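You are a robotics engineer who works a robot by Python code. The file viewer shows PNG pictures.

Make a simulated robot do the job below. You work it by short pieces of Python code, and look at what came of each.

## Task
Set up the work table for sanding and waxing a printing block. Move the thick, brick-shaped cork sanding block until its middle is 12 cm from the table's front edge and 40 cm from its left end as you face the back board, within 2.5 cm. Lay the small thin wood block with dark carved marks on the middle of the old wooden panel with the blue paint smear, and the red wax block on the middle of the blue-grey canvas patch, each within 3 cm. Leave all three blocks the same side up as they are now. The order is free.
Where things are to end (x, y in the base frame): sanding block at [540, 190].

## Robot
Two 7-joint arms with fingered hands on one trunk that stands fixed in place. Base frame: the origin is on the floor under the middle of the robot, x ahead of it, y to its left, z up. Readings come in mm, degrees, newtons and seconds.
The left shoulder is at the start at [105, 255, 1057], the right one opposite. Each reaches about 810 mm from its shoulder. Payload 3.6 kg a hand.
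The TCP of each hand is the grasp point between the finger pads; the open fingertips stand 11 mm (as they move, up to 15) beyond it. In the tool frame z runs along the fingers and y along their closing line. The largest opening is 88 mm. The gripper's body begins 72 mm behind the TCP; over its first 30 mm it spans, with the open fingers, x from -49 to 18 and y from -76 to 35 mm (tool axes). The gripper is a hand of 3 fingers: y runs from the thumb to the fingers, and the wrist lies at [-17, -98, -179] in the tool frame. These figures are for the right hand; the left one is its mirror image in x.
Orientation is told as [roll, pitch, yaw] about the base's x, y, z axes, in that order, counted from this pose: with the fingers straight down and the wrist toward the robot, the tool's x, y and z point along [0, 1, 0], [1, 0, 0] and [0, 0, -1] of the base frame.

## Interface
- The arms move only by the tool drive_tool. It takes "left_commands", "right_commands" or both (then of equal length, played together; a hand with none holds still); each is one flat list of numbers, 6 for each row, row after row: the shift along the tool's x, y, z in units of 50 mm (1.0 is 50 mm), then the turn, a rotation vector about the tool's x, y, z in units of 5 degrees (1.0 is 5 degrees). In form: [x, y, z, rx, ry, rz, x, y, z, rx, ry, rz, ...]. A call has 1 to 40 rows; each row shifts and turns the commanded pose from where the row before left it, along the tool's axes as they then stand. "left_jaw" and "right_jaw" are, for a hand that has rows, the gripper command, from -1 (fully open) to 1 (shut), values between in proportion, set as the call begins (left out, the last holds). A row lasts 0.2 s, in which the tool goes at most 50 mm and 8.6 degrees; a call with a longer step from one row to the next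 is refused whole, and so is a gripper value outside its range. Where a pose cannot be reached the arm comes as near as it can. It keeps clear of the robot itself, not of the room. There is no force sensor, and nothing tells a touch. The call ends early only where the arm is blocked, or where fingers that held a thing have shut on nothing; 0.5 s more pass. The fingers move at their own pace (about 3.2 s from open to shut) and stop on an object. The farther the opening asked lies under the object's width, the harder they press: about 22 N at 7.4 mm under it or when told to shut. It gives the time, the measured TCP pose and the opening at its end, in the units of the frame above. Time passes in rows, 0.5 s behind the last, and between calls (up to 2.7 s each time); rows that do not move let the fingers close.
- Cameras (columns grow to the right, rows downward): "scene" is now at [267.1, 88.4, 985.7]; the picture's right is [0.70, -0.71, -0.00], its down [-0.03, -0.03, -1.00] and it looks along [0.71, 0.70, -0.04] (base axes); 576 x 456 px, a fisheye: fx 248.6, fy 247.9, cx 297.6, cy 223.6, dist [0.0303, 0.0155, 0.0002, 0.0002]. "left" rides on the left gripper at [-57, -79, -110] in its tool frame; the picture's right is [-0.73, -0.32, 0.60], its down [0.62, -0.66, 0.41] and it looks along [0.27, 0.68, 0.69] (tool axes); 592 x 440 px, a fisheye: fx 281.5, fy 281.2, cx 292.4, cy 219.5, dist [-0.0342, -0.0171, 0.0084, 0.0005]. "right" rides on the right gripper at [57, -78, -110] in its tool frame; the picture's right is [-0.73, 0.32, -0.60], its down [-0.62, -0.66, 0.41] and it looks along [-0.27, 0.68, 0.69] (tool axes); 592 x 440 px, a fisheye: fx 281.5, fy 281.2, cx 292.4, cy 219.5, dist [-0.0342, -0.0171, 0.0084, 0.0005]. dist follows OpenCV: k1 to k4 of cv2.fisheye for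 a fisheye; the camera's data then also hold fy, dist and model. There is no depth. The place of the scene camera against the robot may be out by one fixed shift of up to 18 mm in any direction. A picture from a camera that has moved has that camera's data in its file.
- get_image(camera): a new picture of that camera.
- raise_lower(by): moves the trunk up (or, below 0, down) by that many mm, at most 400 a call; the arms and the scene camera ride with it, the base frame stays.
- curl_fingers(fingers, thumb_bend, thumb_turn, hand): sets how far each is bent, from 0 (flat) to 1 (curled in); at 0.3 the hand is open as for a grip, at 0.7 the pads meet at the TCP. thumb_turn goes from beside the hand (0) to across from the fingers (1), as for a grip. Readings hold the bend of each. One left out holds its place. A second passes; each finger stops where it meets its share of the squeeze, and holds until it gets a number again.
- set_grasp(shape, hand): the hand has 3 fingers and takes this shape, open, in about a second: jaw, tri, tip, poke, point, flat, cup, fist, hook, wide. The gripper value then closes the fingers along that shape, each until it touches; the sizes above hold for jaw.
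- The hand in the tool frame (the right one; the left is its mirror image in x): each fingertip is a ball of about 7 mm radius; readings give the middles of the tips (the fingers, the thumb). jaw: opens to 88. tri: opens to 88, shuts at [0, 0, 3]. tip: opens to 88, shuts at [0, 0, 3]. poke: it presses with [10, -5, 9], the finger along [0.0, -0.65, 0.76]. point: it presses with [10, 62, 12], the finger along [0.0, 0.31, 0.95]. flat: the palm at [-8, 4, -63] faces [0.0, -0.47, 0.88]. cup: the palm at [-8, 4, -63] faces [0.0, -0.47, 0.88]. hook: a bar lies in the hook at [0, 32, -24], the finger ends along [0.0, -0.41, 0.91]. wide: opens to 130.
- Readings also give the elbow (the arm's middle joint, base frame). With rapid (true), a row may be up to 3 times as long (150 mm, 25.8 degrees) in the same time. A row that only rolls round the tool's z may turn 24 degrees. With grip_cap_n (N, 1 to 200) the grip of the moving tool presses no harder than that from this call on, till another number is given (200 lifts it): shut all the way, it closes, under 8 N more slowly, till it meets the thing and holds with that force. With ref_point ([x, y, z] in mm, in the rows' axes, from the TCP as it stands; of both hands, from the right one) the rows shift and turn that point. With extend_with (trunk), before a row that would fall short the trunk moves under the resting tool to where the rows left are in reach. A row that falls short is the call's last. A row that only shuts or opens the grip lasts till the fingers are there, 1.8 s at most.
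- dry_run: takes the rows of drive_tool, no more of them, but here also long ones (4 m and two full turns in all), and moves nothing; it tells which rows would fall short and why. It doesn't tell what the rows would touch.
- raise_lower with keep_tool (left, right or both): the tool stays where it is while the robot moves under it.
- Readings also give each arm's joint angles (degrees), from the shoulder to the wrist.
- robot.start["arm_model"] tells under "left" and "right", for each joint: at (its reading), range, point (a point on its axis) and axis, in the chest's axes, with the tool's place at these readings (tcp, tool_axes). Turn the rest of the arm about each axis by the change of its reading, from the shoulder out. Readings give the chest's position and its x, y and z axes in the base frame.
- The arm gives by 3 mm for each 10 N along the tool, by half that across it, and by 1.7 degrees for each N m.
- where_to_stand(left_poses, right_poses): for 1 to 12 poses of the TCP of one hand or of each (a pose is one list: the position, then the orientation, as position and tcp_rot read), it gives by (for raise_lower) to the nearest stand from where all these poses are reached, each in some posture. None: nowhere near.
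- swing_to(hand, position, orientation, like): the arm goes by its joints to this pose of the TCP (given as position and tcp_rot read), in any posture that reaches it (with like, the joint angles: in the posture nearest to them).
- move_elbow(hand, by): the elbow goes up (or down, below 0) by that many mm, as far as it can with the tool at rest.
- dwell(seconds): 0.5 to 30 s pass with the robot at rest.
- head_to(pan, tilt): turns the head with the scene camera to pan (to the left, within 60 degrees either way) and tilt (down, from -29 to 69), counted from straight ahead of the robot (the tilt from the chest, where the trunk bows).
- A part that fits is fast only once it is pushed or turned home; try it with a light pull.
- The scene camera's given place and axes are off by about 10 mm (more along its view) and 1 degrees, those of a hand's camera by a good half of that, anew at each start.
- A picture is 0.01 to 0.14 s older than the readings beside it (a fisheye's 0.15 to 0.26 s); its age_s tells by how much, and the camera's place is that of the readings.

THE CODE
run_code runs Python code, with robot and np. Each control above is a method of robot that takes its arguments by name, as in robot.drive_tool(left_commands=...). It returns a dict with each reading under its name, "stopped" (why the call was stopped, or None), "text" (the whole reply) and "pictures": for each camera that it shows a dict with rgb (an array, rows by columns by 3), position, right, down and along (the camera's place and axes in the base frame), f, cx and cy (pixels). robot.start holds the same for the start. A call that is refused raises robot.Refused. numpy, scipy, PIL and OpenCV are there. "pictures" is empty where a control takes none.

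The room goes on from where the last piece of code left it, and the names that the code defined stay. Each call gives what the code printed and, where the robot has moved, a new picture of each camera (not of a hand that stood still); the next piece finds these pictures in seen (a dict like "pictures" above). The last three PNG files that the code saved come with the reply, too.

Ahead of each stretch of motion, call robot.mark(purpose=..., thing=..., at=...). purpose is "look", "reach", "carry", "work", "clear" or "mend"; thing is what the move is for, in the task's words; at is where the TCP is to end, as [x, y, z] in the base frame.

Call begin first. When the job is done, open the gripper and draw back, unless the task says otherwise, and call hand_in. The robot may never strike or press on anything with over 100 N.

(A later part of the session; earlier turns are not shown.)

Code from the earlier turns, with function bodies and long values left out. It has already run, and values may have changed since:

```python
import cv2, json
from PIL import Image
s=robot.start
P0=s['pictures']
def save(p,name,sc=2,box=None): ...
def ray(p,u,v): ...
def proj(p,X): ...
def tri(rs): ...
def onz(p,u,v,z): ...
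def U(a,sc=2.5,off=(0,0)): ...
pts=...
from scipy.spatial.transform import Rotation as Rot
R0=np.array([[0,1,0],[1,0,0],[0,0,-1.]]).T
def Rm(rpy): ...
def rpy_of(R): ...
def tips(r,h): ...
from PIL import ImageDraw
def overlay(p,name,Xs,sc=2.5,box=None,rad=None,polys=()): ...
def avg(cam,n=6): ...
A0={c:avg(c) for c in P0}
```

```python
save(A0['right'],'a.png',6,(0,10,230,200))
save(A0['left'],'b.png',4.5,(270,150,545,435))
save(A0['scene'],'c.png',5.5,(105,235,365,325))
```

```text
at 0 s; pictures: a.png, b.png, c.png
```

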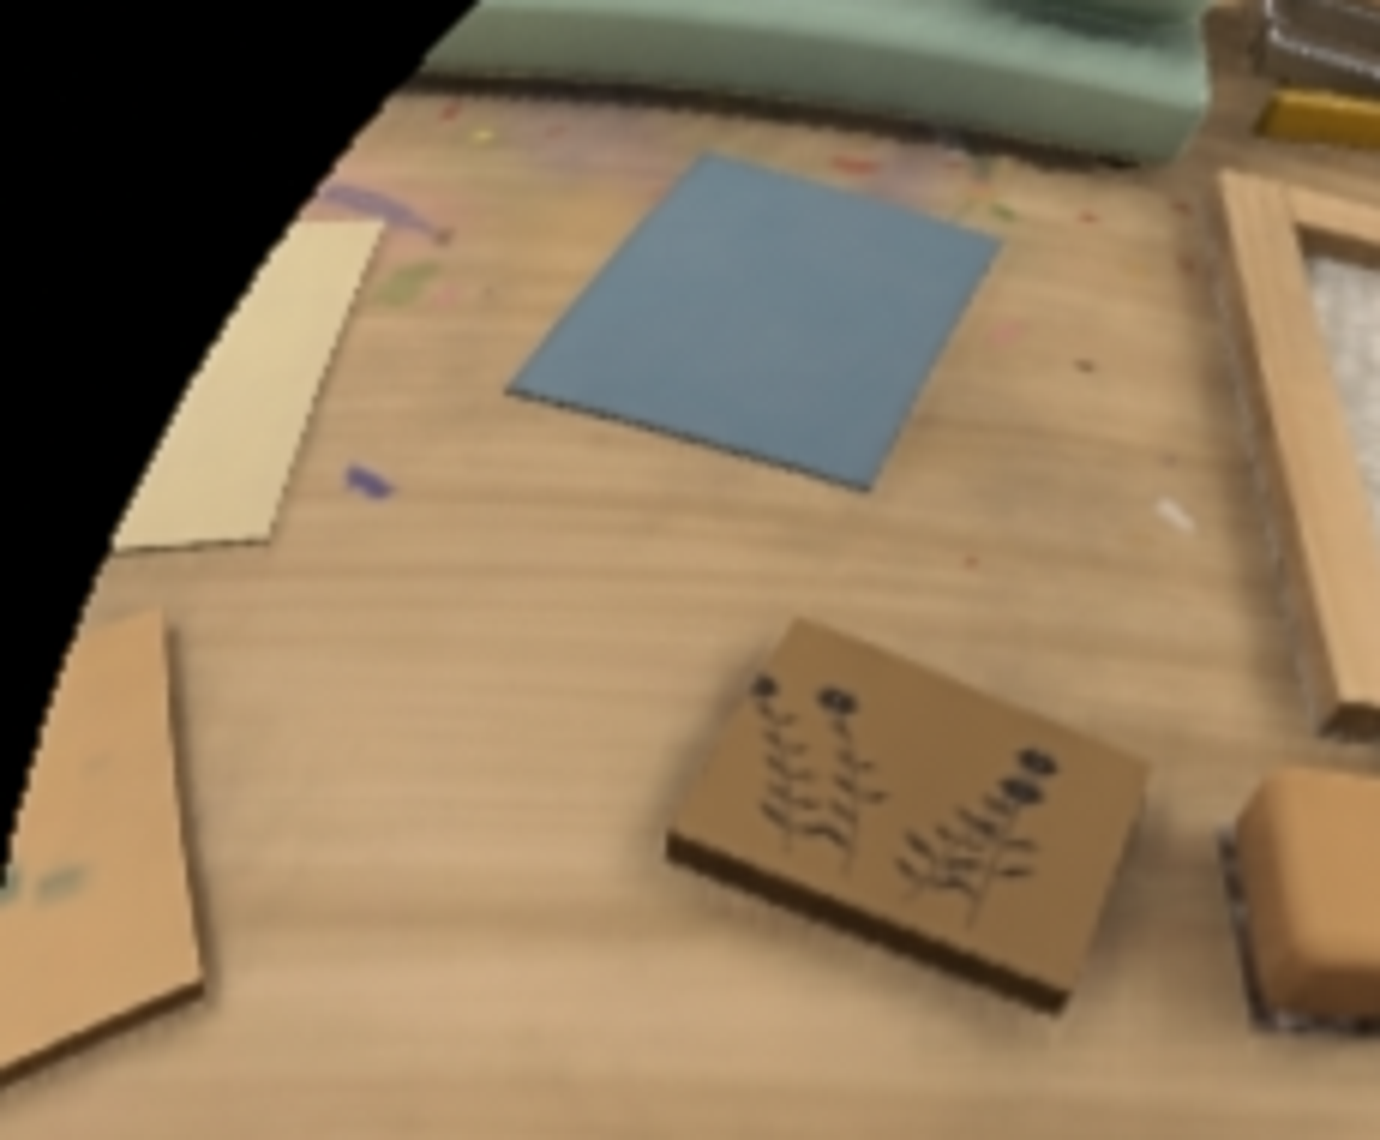

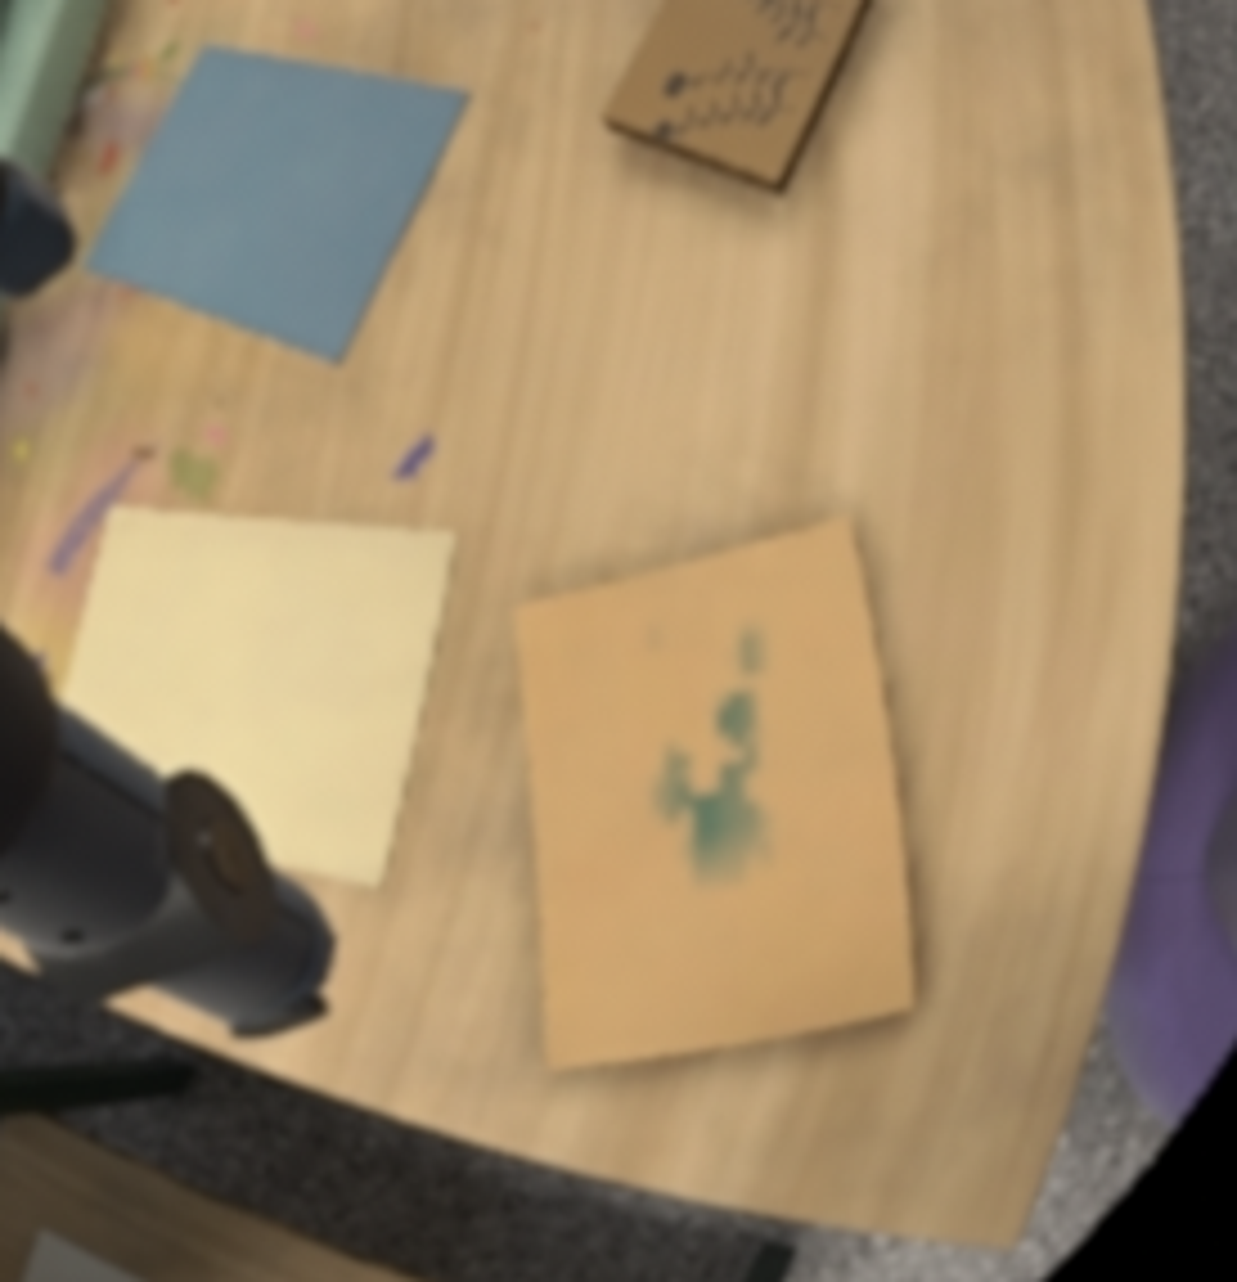

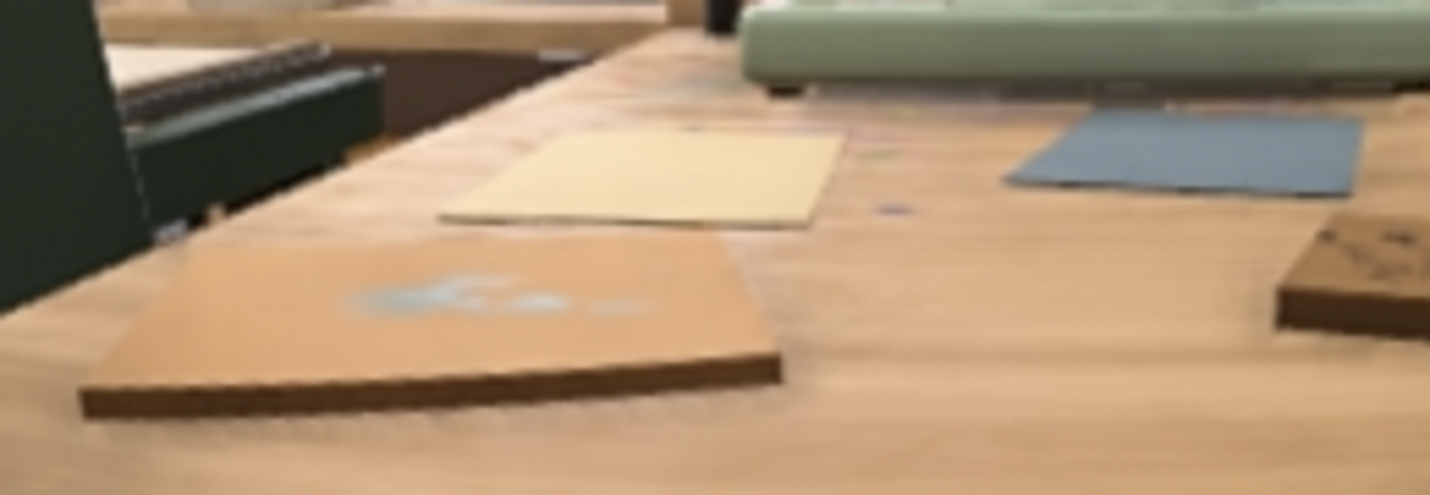

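```python
from scipy.optimize import least_squares
views={'r0':('right',A0['right']),'l0':('left',A0['left']),'s0':('scene',A0['scene'])}
obs=[] # (point, view, uv, sigma)
def add(view,sc,off,d,sig=0.5):
    for n,a in d.items(): obs.append((n,view,np.array(U(a,sc,off)),sig))
add('r0',7,(90,95),dict(wood_ln=(147,371),wood_rn=(617,564),wood_rf=(712,298),wood_lf=(301,124),wood_ln_b=(147,408),wood_rn_b=(606,591),
   fl1=(261,207),fl2=(346,222),fl3=(581,295),fl4=(563,329),lab1=(829,878),lab2=(971,872),lab3=(986,952),lab4=(845,963),
   sand_ln=(834,607),sand_rn=(1208,625),sand_lf=(793,378),frame_ln=(934,222)))
add('l0',8,(390,60),dict(wood_ln=(424,1048),wood_rn=(604,640),wood_rf=(307,556),wood_lf=(112,926),
   fl1=(218,950),fl2=(240,870),fl3=(317,667),fl4=(356,684),lab1=(886,506),lab2=(865,401),lab3=(931,399),lab4=(956,502),
   sand_ln=(598,490),sand_lf=(366,512),sand_rn=(567,226),frame_ln=(196,377)),0.7)
add('s0',7,(325,235),dict(wood_ln=(85,366),wood_rn=(647,399),wood_rf=(617,291),wood_lf=(156,270),wood_ln_b=(83,417),wood_rn_b=(642,455),
   fl1=(149,299),fl2=(240,301),lab1=(1022,462),lab2=(1163,440),lab3=(1226,468),lab4=(1087,497),
   sand_ln=(876,430),sand_rn=(1227,376),sand_lf=(714,346),frame_rn=(1370,166),white=(490,229)),0.6)
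add('r0',6,(0,10),dict(can_ln=(504,390),can_rn=(868,488),can_rf=(1005,241),can_lf=(707,150),yel_rn=(268,539),yel_rf=(386,221),purple=(369,483),
   pan_rf=(163,610),pan_rn=(201,979),white=(1175,515),ydot=(484,134),bdot=(443,236),rdot=(854,164),spot=(1085,365)))
add('l0',4.5,(270,150),dict(can_ln=(340,365),can_rn=(472,93),can_rf=(205,44),can_lf=(86,268),yel_rn=(455,534),yel_rf=(111,506),yel_ln=(378,887),purple=(415,458),
   pan_rf=(516,608),pan_rn=(849,516),pan_ln=(914,1006),pan_lf=(551,1071),ydot=(21,450),bdot=(143,453),rdot=(110,156),corner=(1018,1250)),0.7)
add('s0',5.5,(105,235),dict(can_ln=(1003,181),can_rn=(1352,194),can_rf=(1365,119),can_lf=(1094,110),yel_rn=(808,225),yel_rf=(846,135),yel_ln=(438,215),purple=(893,209),
   pan_rf=(718,233),pan_rn=(780,352),pan_ln=(80,389),pan_lf=(190,246),pan_rn_b=(782,382),pan_ln_b=(83,419)),0.6)
add('r0',2.5,(0,0),dict(frame_rn=(802,356),frame_lf=(508,97),knot=(648,103),knot2=(737,36),p2_rn=(914,333),p2_lf=(779,190),frame_i_lf=(541,119),frame_i_rf=(692,163)),0.9)
add('l0',2.5,(0,0),dict(frame_rn=(1029,116),frame_lf=(750,328),knot=(725,232),knot2=(624,169),white=(941,328),spot=(863,362),p2_rn=(961,41),p2_lf=(818,129),logo=(598,299),frame_i_lf=(780,298),frame_i_rf=(813,188)),0.9)
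add('s0',2.5,(0,0),dict(knot2=(1072,554),logo=(873,486)),0.9)
add('s0',7,(325,235),dict(frame_i_lf=(474,92),frame_i_rf=(840,72),p2_lf=(1048,72)),0.9)
known=[] # (X, view, uv, sigma)
tl=tips(s,'left');tr=tips(s,'right')
print(proj(A0['scene'],tl),proj(A0['scene'],tr),proj(A0['right'],tr),proj(A0['left'],tl))
```

```text
[[229.6 101.1]
 [223.7 105.7]
 [163.4  86.3]] [[538.1  78.6]
 [564.2  76.6]
 [575.6 -43.4]] [[304.1 199.6]
 [326.3 218.5]
 [252.8 362.3]] [[278.9 202. ]
 [257.1 221. ]
 [326.6 363.5]]
at 0 s; pictures: none, as the robot has not moved
```

```python
known=[]
for X,a in zip(tl,[(295,305),(278,317),(105,261)]): known.append((X,'s0',np.array(U(a,3,(130,0))),1.2))
for X,a in zip(tr[:2],[(1123,240),(1194,233)]): known.append((X,'s0',np.array(U(a,3,(130,0))),2.0))
for X,a in zip(tr,[(428,248),(516,322),(222,895)]): known.append((X,'r0',np.array(U(a,4,(200,150))),2.5))
for X,a in zip(tl,[(422,258),(336,333),(637,895)]): known.append((X,'l0',np.array(U(a,4,(170,140))),2.5))
zg={'table':['wood_ln_b','wood_rn_b','white','purple','ydot','bdot','rdot','spot','corner','pan_rn_b','pan_ln_b','knot'],
    'can':['can_ln','can_rn','can_rf','can_lf'],'yel':['yel_rn','yel_rf','yel_ln'],'pan':['pan_rf','pan_rn','pan_ln','pan_lf'],
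    'wood':['wood_ln','wood_rn','wood_rf','wood_lf','fl1','fl2','fl3','fl4'],'lab':['lab1','lab2','lab3','lab4'],
    'sand':['sand_ln','sand_rn','sand_lf'],'frame':['frame_rn','frame_lf','frame_ln','frame_i_lf','frame_i_rf']}
cams=['right','left','scene']
def corr(p,cam,C):
    c=C[cam];Rc=np.array([p['right'],p['down'],p['along']]).T
    q=dict(p);q['position']=np.array(p['position'])+Rc@c[:3]
    if cam=='scene': q['position']=q['position']+C['shift']
    R2=Rc@Rot.from_rotvec(np.radians(c[3:6])).as_matrix()
    q['right'],q['down'],q['along']=R2.T;return q
def BA(extra=None,verbose=True):
    names=sorted({o[0] for o in obs});idx={n:i for i,n in enumerate(names)};gs=list(zg)
    X0=[]
    for n in names:
        oo=[o for o in obs if o[0]==n]
        if n in globals().get('PT',{}): X0.append(PT[n])
        elif len(oo)>1: X0.append(tri([ray(views[o[1]][1],*o[2]) for o in oo])[0])
        else: X0.append(onz(views[oo[0][1]][1],*oo[0][2],860))
    vs=list(views)
    nb=21+len(gs)
    x0=np.r_[np.zeros(21),np.full(len(gs),860.),np.zeros(6*len(vs)),np.ravel(X0)]
    def unpack(x):
        C={c:x[6*i:6*i+6] for i,c in enumerate(cams)};C['shift']=x[18:21]
        Z=dict(zip(gs,x[21:nb]));W=x[nb:nb+6*len(vs)].reshape(-1,6);X=x[nb+6*len(vs):].reshape(-1,3)
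        V={}
        for v,w in zip(vs,W):
            cam,p=views[v];C2=dict(C);C2[cam]=C[cam]+w;V[v]=corr(p,cam,C2)
        return C,Z,W,X,V
    byv={v:[o for o in obs if o[1]==v] for v in vs}
    def res(x):
        C,Z,W,X,V=unpack(x);r=[]
        for v,oo in byv.items():
            if oo: r.append(((proj(V[v],X[[idx[o[0]] for o in oo]])-np.array([o[2] for o in oo]))/np.array([o[3] for o in oo])[:,None]).ravel())
        for Xk,v,uv,sg in known: r.append((proj(V[v],Xk)[0]-uv)/sg)
        for c in ('right','left'): r.append(C[c]/[4,4,6,.5,.5,.5])
        r.append(C['scene']/[7,7,12,.8,.8,.8]);r.append(C['shift']/9)
        r.append((W/[.6,.6,.6,.12,.12,.12]).ravel())
        for g in gs: r.append(np.array([(X[idx[n],2]-Z[g])/0.2 for n in zg[g] if n in idx]))
        for n in names:
            if n.endswith('_b') and n[:-2] in idx: r.append((X[idx[n],:2]-X[idx[n[:-2]],:2])/0.3)
        if extra: r.append(extra(lambda n:X[idx[n]],Z,V))
        return np.concatenate(r)
    sol=least_squares(res,x0,loss='soft_l1',f_scale=2,x_scale='jac')
    C,Z,W,X,V=unpack(sol.x)
    sd=np.sqrt(np.diag(np.linalg.pinv(sol.jac.T@sol.jac)))
    if verbose:
        print('cost',sol.cost,len(sol.fun),len(x0))
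        for c in C: print(c,np.round(C[c],2).tolist())
        print({g:round(float(z),1) for g,z in Z.items()},'sd',sd[21])
        for n,v,uv,sg in obs:
            e=proj(V[v],X[idx[n]])[0]-uv
            if np.hypot(*e)>2*sg: print(' res',n,v,e)
        for Xk,v,uv,sg in known: print(' kn',v,proj(V[v],Xk)[0]-uv,end=';')
        print()
    return C,Z,dict(zip(names,X)),V
C,Z,PT,V=BA()
for n in PT: print(n,PT[n])
```

```text
cost 29.3795553281227 350 188
right [-0.24, -7.24, -3.02, 0.01, -0.26, -0.14]
left [-0.75, -0.68, -2.81, 0.05, 0.76, 0.58]
scene [2.16, 3.91, -15.06, -0.14, 0.74, -0.0]
shift [-2.86, -8.54, -6.27]
{'table': 862.6, 'can': 864.1, 'yel': 862.9, 'pan': 869.4, 'wood': 873.9, 'lab': 882.6, 'sand': 863.0, 'frame': 879.9} sd 1.3282730903674347
 kn s0 [-1.2 -0. ]; kn s0 [-1.1  0.3]; kn s0 [0.2 0.6]; kn s0 [ 0.8 -1.4]; kn s0 [ 1.4 -1.4]; kn r0 [-0.9  0. ]; kn r0 [-1.2 -0.3]; kn r0 [ 0.7 -0.9]; kn l0 [ 1.2 -0.3]; kn l0 [ 1.3 -0.3]; kn l0 [-3.3 -1.8];
bdot [630.6 523.8 862.6]
can_lf [740.3 509.1 864.1]
can_ln [601.4 430.8 864.1]
can_rf [804.4 397.  864.1]
can_rn [665.8 319.1 864.2]
corner [177.7 387.9 862.6]
fl1 [580.9 274.7 873.9]
fl2 [593.1 258.2 873.9]
fl3 [621.  208.2 873.9]
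fl4 [610.4 204.8 873.8]
frame_i_lf [915.  336.9 879.9]
frame_i_rf [1051.4  212.3  879.9]
frame_lf [910.  381.1 879.9]
frame_ln [709.  165.  879.9]
frame_rn [889.9  -3.7 879.9]
knot [1149.1  323.6  862.6]
knot2 [1422.   356.7  939.7]
lab1 [542.3  83.5 882.6]
lab2 [564.6  61.4 882.5]
lab3 [552.1  50.3 882.6]
lab4 [529.8  71.7 882.6]
logo [ 878.1  455.4 1031.8]
p2_lf [1191.9  126.7  870.1]
p2_rn [1140.6 -117.   875.7]
pan_lf [324.9 489.5 869.4]
pan_ln [277.5 381.  869.4]
pan_ln_b [277.5 381.  862.6]
pan_rf [471.6 422.9 869.3]
pan_rn [421.8 315.5 869.4]
pan_rn_b [421.8 315.5 862.6]
purple [546.8 426.6 862.6]
rdot [788.9 470.7 862.6]
sand_lf [653.8 162.6 863. ]
sand_ln [610.4 117.7 863. ]
sand_rn [681.2  46.8 863. ]
spot [777.6 325.4 862.6]
white [746.  255.2 862.6]
wood_lf [604.8 287.6 873.9]
wood_ln [531.6 257.9 873.8]
wood_ln_b [531.6 257.8 862.6]
wood_rf [646.6 187.  873.9]
wood_rn [573.5 156.7 873.8]
wood_rn_b [573.6 156.6 862.6]
ydot [677.8 577.9 862.6]
yel_ln [415.6 516.  862.9]
yel_rf [618.5 547.8 862.9]
yel_rn [511.4 429.  862.9]
at 0 s; pictures: none, as the robot has not moved
```

```python
def ortho(p,z,name,xr=(150,900),yr=(-100,650),res=0.6,marks=(),polys=()):
    xs=np.arange(xr[1],xr[0],-res);ys=np.arange(yr[1],yr[0],-res)
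    X,Y=np.meshgrid(xs,ys,indexing='ij')
    uv=proj(p,np.stack([X.ravel(),Y.ravel(),np.full(X.size,z)],-1)).reshape(*X.shape,2).astype(np.float32)
    im=cv2.remap(np.asarray(p['rgb']).astype(np.uint8),uv[...,0],uv[...,1],cv2.INTER_CUBIC)
    im=Image.fromarray(im);dr=ImageDraw.Draw(im)
    T=lambda x,y:((yr[1]-y)/res,(xr[1]-x)/res)
    st=50
    for x in range(int(np.ceil(xr[0]/st))*st,xr[1],st):
        dr.text((2,T(x,0)[1]-5),str(x),fill=(0,255,0))
        for y in range(int(np.ceil(yr[0]/st))*st,yr[1],st):
            u,v=T(x,y);dr.line([u-3,v,u+3,v],fill=(0,255,0));dr.line([u,v-3,u,v+3],fill=(0,255,0))
    for y in range(int(np.ceil(yr[0]/st))*st,yr[1],st): dr.text((T(0,y)[0]-8,2),str(y),fill=(0,255,0))
    for m in marks:
        u,v=T(*m[:2]);dr.ellipse([u-4,v-4,u+4,v+4],outline=(255,0,255))
    for pl in polys: dr.polygon([T(*q[:2]) for q in pl],outline=(0,255,255))
    im.save(name)
ZT=Z['table']
fe=[onz(V['r0'],*U(a,7,(90,95)),ZT) for a in [(20,1183),(500,1141),(900,1102),(1390,1053)]]+[onz(V['l0'],*U(a,4.5,(270,150)),ZT) for a in [(1185,400),(1160,750),(1018,1250)]]
fe=np.array(fe);print(fe)
e=np.linalg.svd(fe[:,:2]-fe[:,:2].mean(0))[2][0];e*=np.sign(e[0]);nn=np.array([-e[1],e[0]])
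print('edge angle',np.degrees(np.arctan2(e[1],e[0])),'goal from edges',PT['corner'][:2]+400*e+120*nn)
ortho(V['l0'],ZT,'a.png',marks=[(540,190)]);ortho(V['r0'],ZT,'b.png',marks=[(540,190)])
wc=np.mean([PT['wood_'+k] for k in ('ln','rn','rf','lf')],0);pc=np.mean([PT['pan_'+k] for k in ('ln','rn','rf','lf')],0);cc=np.mean([PT['can_'+k] for k in ('ln','rn','rf','lf')],0)
print(wc,pc,cc,(PT['sand_lf']+PT['sand_rn'])/2,np.mean([PT['lab%d'%i] for i in (1,2,3,4)],0))
for a in [(778,780),(967,778),(1034,1058),(832,1080)]: print(onz(V['r0'],*U(a,7,(90,95)),Z['lab']))
for a in [(920,432),(1105,402),(1349,514),(1150,565)]: print(onz(V['s0'],*U(a,7,(325,235)),Z['lab']))
```

```text
[[400.8 166.3 862.6]
 [466.2 102.9 862.6]
 [524.9  45.1 862.6]
 [613.5 -44.2 862.6]
 [369.6 197.8 862.6]
 [290.5 275.9 862.6]
 [177.7 388.  862.6]]
edge angle -44.69598638593811 goal from edges [546.4 191.9]
[589.1 222.3 873.9] [374.  402.2 869.4] [703.  414.  864.1] [667.5 104.7 863. ] [547.2  66.7 882.6]
[552.2 102.7 882.6]
[582.1  73.3 882.6]
[539.7  31.  882.6]
[508.5  61.  882.6]
[550.4 101.5 882.6]
[581.8  72.2 882.6]
[537.6  31.7 882.6]
[505.4  61.4 882.6]
at 0 s; pictures: a.png, b.png
```

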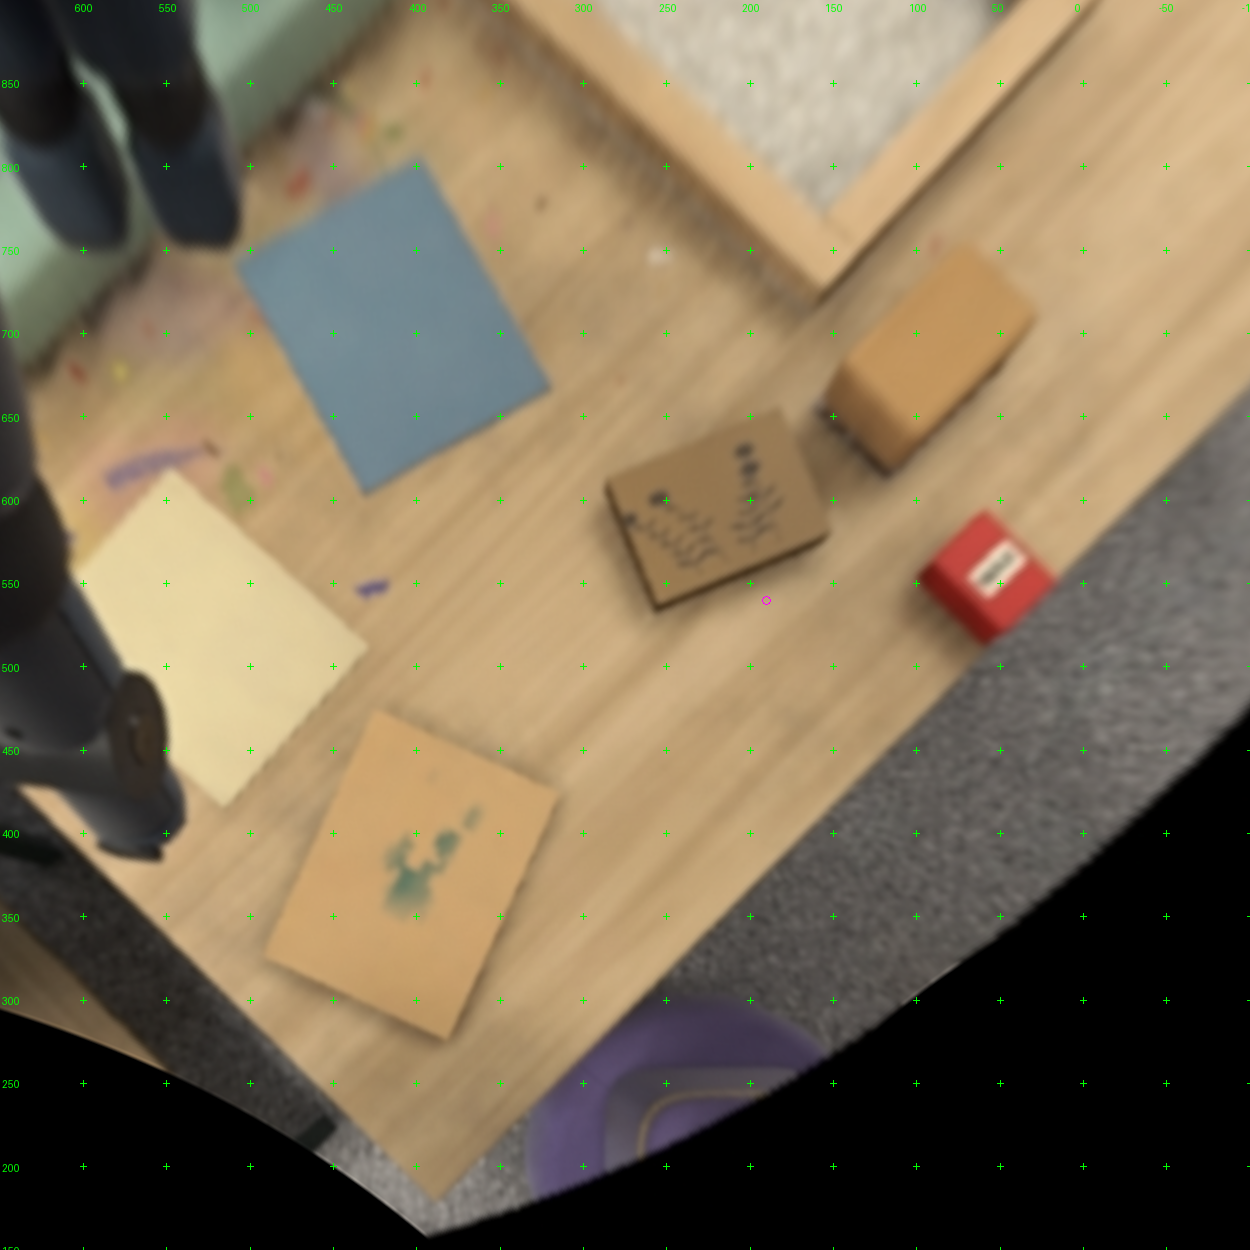

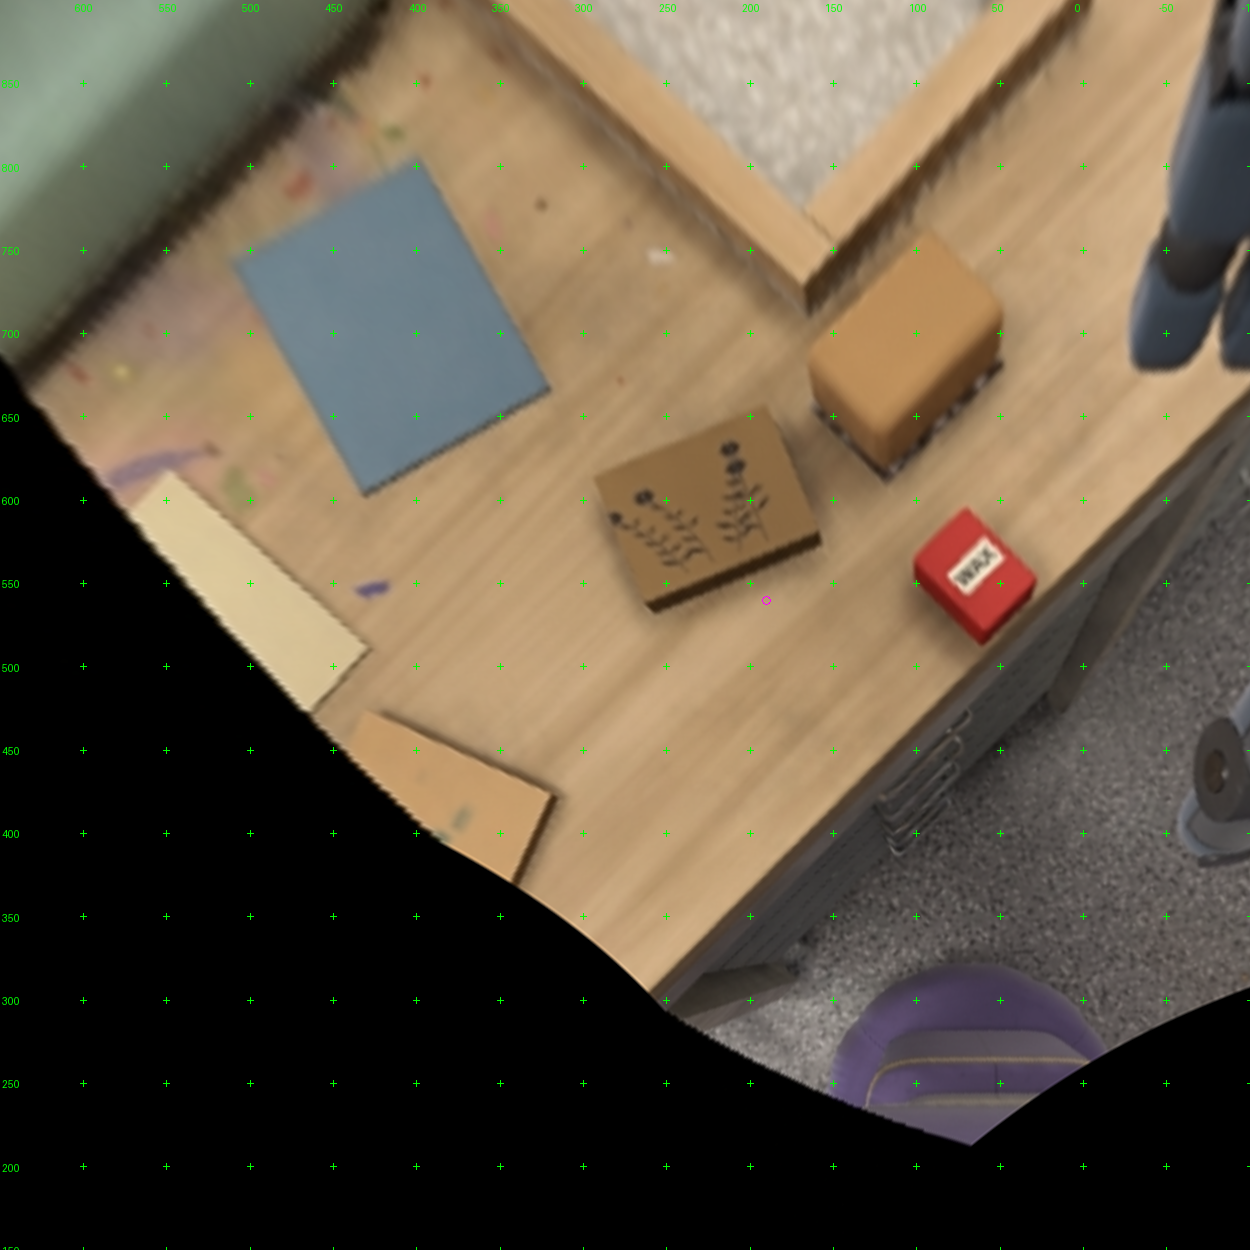

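```python
from scipy.interpolate import CubicSpline
from scipy.spatial.transform import Slerp
last=s
def pose(h,r=None):
    r=r or last; return np.array(r[h+'_position'],float),Rm(r[h+'_tcp_rot'])
def rows_from(ps,Rs):
    out=[]
    for i in range(1,len(ps)):
        out+=list(Rs[i-1].T@(ps[i]-ps[i-1])/50)+list(np.degrees(Rot.from_matrix(Rs[i-1].T@Rs[i]).as_rotvec())/5)
    return [float(v) for v in out]
def bez(cp,t):
    from math import comb
    n=len(cp)-1;return sum(comb(n,i)*((1-t)**(n-i)*t**i)[:,None]*np.array(c,float) for i,c in enumerate(cp))
def path(p0,Ra,ctrl,Rb,step=38,n=None,rot=(0,1),rstep=6.5):
    t=np.linspace(0,1,400);B=bez([p0]+list(ctrl),t);L=np.r_[0,np.cumsum(np.linalg.norm(np.diff(B,axis=0),axis=1))]
    ang=np.degrees(Rot.from_matrix(Ra.T@Rb).magnitude())
    if n is None: n=int(max(2,np.ceil(1.34*L[-1]/step),np.ceil(1.34*ang/rstep/(rot[1]-rot[0]))))
    tt=np.linspace(0,1,2001);v=np.clip(np.minimum(tt,1-tt)/.25,0,1);S=np.cumsum(v);S=(S-S[0])/(S[-1]-S[0])
    f=np.interp(np.linspace(0,1,n+1),tt,S)
    ps=np.stack([np.interp(f*L[-1],L,B[:,k]) for k in range(3)],-1)
    Rs=Slerp([0,1],Rot.from_matrix([Ra,Rb]))(np.clip((f-rot[0])/(rot[1]-rot[0]),0,1)).as_matrix()
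    return list(ps),list(Rs)
def show(r,hs=('left','right')):
    print('t',r['time_s'],'stopped',r['stopped'])
    for h in hs: print(h,{k:r.get(h+'_'+k) for k in ('position','tcp_rot','gripper_width','fingertips','joint angles','elbow','bend')})
    print('chest',r.get('chest position'))
def chain(h,L):
    p,R=pose(h);ps=[p];Rs=[R]
    for a in L: ps.append(np.array(a[:3],float));Rs.append(Rm(a[3:]))
    return rows_from(ps,Rs)
LL=[[589,222,930,0,0,22.5],[589,222,874,0,0,22.5],[589,222,930,0,0,22.5],[374,402,930,0,0,45],[374,402,882,0,0,45],[374,402,980,0,0,45],[545,67,950,0,0,-47],[545,67,878,0,0,-47],[545,67,960,0,0,-47],[703,414,950,0,0,-20],[703,414,880,0,0,-20]]
RR=[[667,105,960,0,0,45],[667,105,884,0,0,45],[667,105,930,0,0,45],[542,191,930,0,0,45],[542,191,884,0,0,45],[542,191,980,0,0,45],[470,-200,1050,0,0,20]]
print(robot.where_to_stand(left_poses=LL,right_poses=RR)['text'])
print(robot.dry_run(left_commands=chain('left',LL))['text'])
print(robot.dry_run(right_commands=chain('right',RR))['text'])
overlay(V['s0'],'a.png',list(tips(s,'left')),10,(145,10,250,120),7)
```

```text
by: None
left hand would fall short: row 4, 5, 6, 7 (row 4: joint 4 at its end (1 is at the shoulder); short by 54.0 mm and 5.0 degrees; another posture of the arm reaches the last pose; with extend_with the robot looks for a place from which the rows are in reach)
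left fingertips at the last pose, as now bent (base frame): [[747.0, 385.0, 879.0], [754.0, 403.0, 879.0], [654.0, 429.0, 881.0]]
every row is in reach
right fingertips at the last pose, as now bent (base frame): [[513.0, -175.0, 1048.0], [520.0, -194.0, 1048.0], [421.0, -219.0, 1050.0]]
at 0 s; pictures: scene, a.png
```

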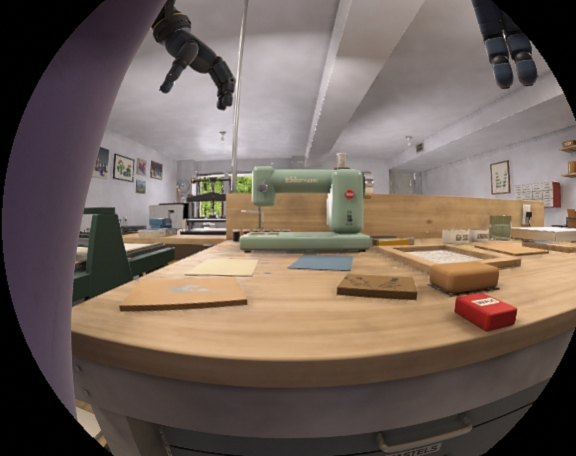

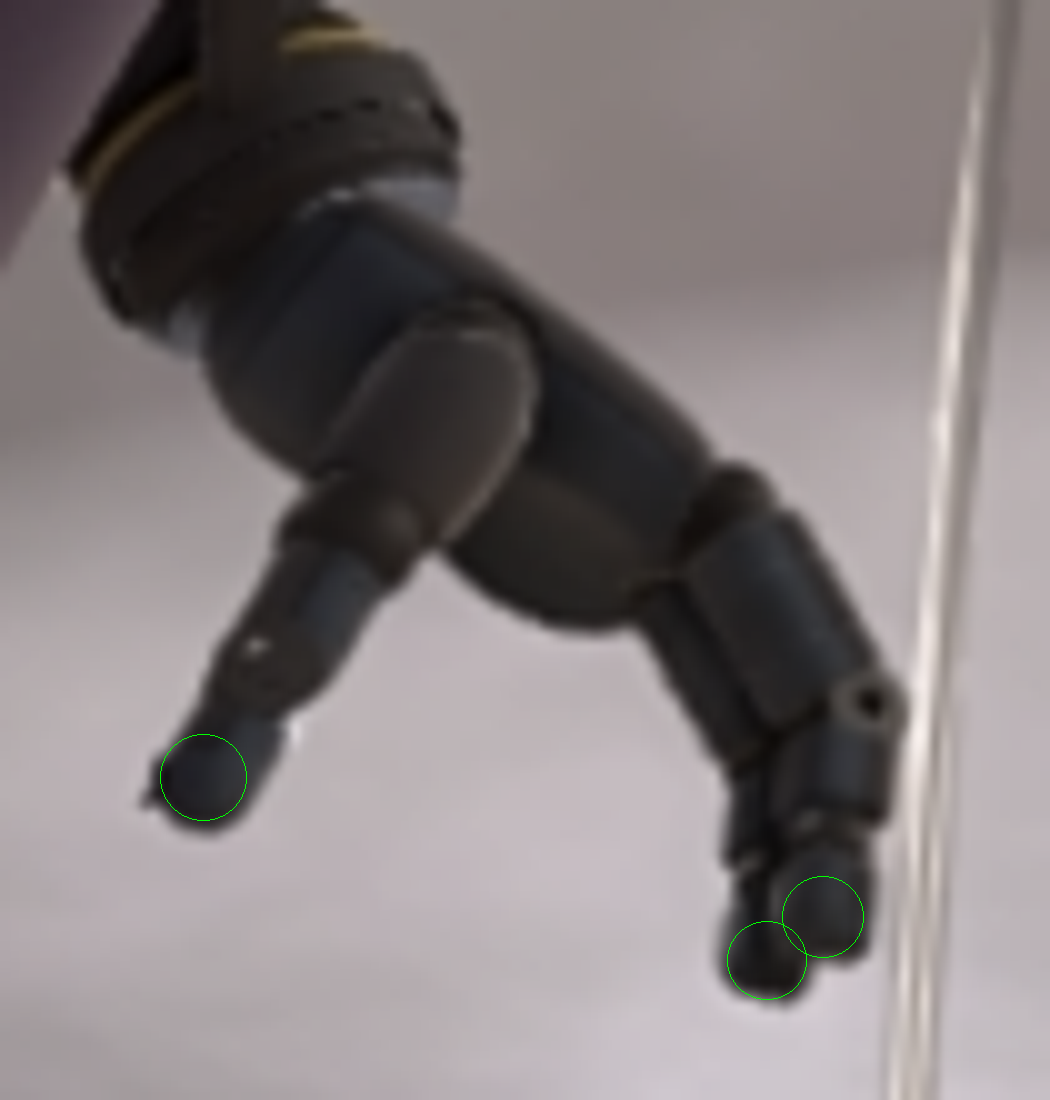

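```python
for yw in (65,22.5,0,-24.4,-40):
    LL=[[589,222,930,0,0,22.5],[589,222,874,0,0,22.5],[589,222,920,0,0,22.5],[374,402,920,0,0,yw],[374,402,882,0,0,yw],[374,402,950,0,0,yw]]
    print(yw,robot.dry_run(left_commands=chain('left',LL))['text'].split('\n')[0], robot.where_to_stand(left_poses=LL)['text'])
for yw in (-47,-30,0):
    LL=[[545,67,950,0,0,-47],[545,67,878,0,0,-47],[545,67,960,0,0,-47],[703,414,950,0,0,yw],[703,414,880,0,0,yw]]
    print('wax',yw,robot.dry_run(left_commands=chain('left',LL))['text'].split('\n')[0], robot.where_to_stand(left_poses=LL)['text'])
```

```text
65 left hand would fall short: row 4, 5, 6 (row 4: joint 4 at its end (1 is at the shoulder); short by 32.0 mm and 5.0 degrees; the last pose is in reach with the trunk moved by -100.0 mm; with extend_with the robot looks for a place from which the rows are in reach) by: 100.0
22.5 left hand would fall short: row 4, 5, 6 (row 4: joint 4 at its end (1 is at the shoulder); short by 65.0 mm and 0.0 degrees; the last pose is in reach with the trunk moved by -100.0 mm; with extend_with the robot looks for a place from which the rows are in reach) by: 100.0
0 left hand would fall short: row 5 (row 5: joint 4 at its end (1 is at the shoulder); short by 29.0 mm and 0.0 degrees; another posture of the arm reaches the last pose; with extend_with the robot looks for a place from which the rows are in reach) by: 100.0
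-24.4 every row is in reach by: 0.0
-40 every row is in reach by: 0.0
wax -47 every row is in reach by: None
wax -30 every row is in reach by: -100.0
wax 0 every row is in reach by: -100.0
at 0 s; pictures: scene
```

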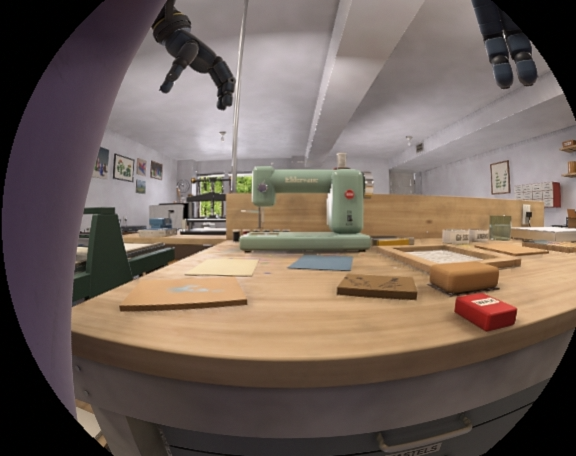

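```python
def go(h,ctrl,rpy,jaw=None,dry=False,cap=None,**kw):
    global last
    p,R=pose(h);ps,Rs=path(p,R,ctrl,Rm(rpy),**kw);rows=rows_from(ps,Rs)
    a={h+'_commands':rows}
    t=robot.dry_run(**a)['text'].split('\n')[0]
    print(len(rows)//6,'rows:',t)
    if dry or 'every row' not in t: return None
    if jaw is not None: a[h+'_jaw']=jaw
    if cap is not None: a['grip_cap_n']=cap
    last=robot.drive_tool(**a);show(last,(h,));return last
robot.mark(purpose='reach',thing='small thin wood block with dark carved marks',at=[589,222,874])
r=go('left',[[520,290,1120],[589,222,1020],[589,222,905]],[0,0,22.5],rot=(0,.85),step=44)
```

```text
13 rows: every row is in reach
t 3.7 stopped None
left {'position': [587.6, 220.4, 907.0], 'tcp_rot': [-0.2, 0.0, 22.2], 'gripper_width': 87.6, 'fingertips': [[-10.1, 50.6, 2.7], [9.6, 51.4, 3.1], [0.3, -51.0, 0.3]], 'joint angles': [-46.2, 141.6, 56.6, 111.4, 69.2, -71.1, 98.4], 'elbow': [333.6, 427.1, 1177.4], 'bend': [0.3, 0.3, 0.97]}
chest [89.5, -0.5, 1060.2]
at 4 s; pictures: scene, left
```

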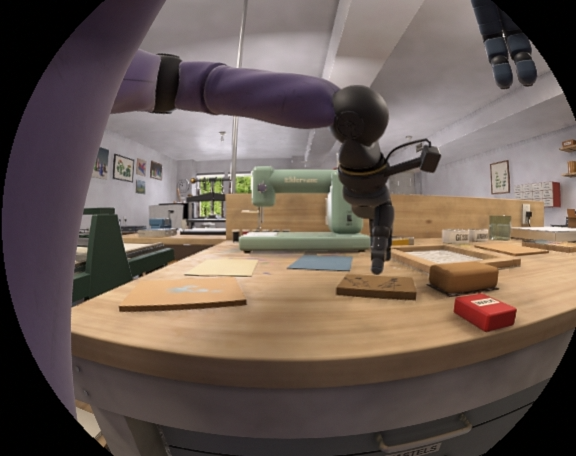

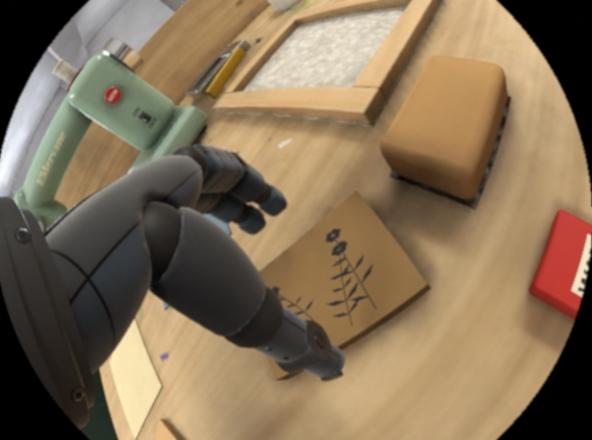

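```python
g=robot.get_image(camera='left');print(g['text'])
L1=avg('left');S1=avg('scene')
l1=corr(L1,'left',C);s1=corr(S1,'scene',C)
ks=['wood_ln','wood_rn','wood_rf','wood_lf','wood_ln_b','wood_rn_b','fl3','fl4','sand_ln','sand_lf','sand_rn','frame_ln','frame_lf','white','purple','yel_rn','logo','pan_rf','lab1','frame_i_lf']
overlay(l1,'a.png',[PT[k] for k in ks]+list(tips(last,'left')),4.5,(240,75,540,395))
overlay(l1,'b.png',[PT[k] for k in ks],2.5)
overlay(s1,'c.png',[PT[k] for k in ks]+list(tips(last,'left')),10,(320,220,440,310))
```

```text
taken
at 4 s; pictures: a.png, b.png, c.png
```

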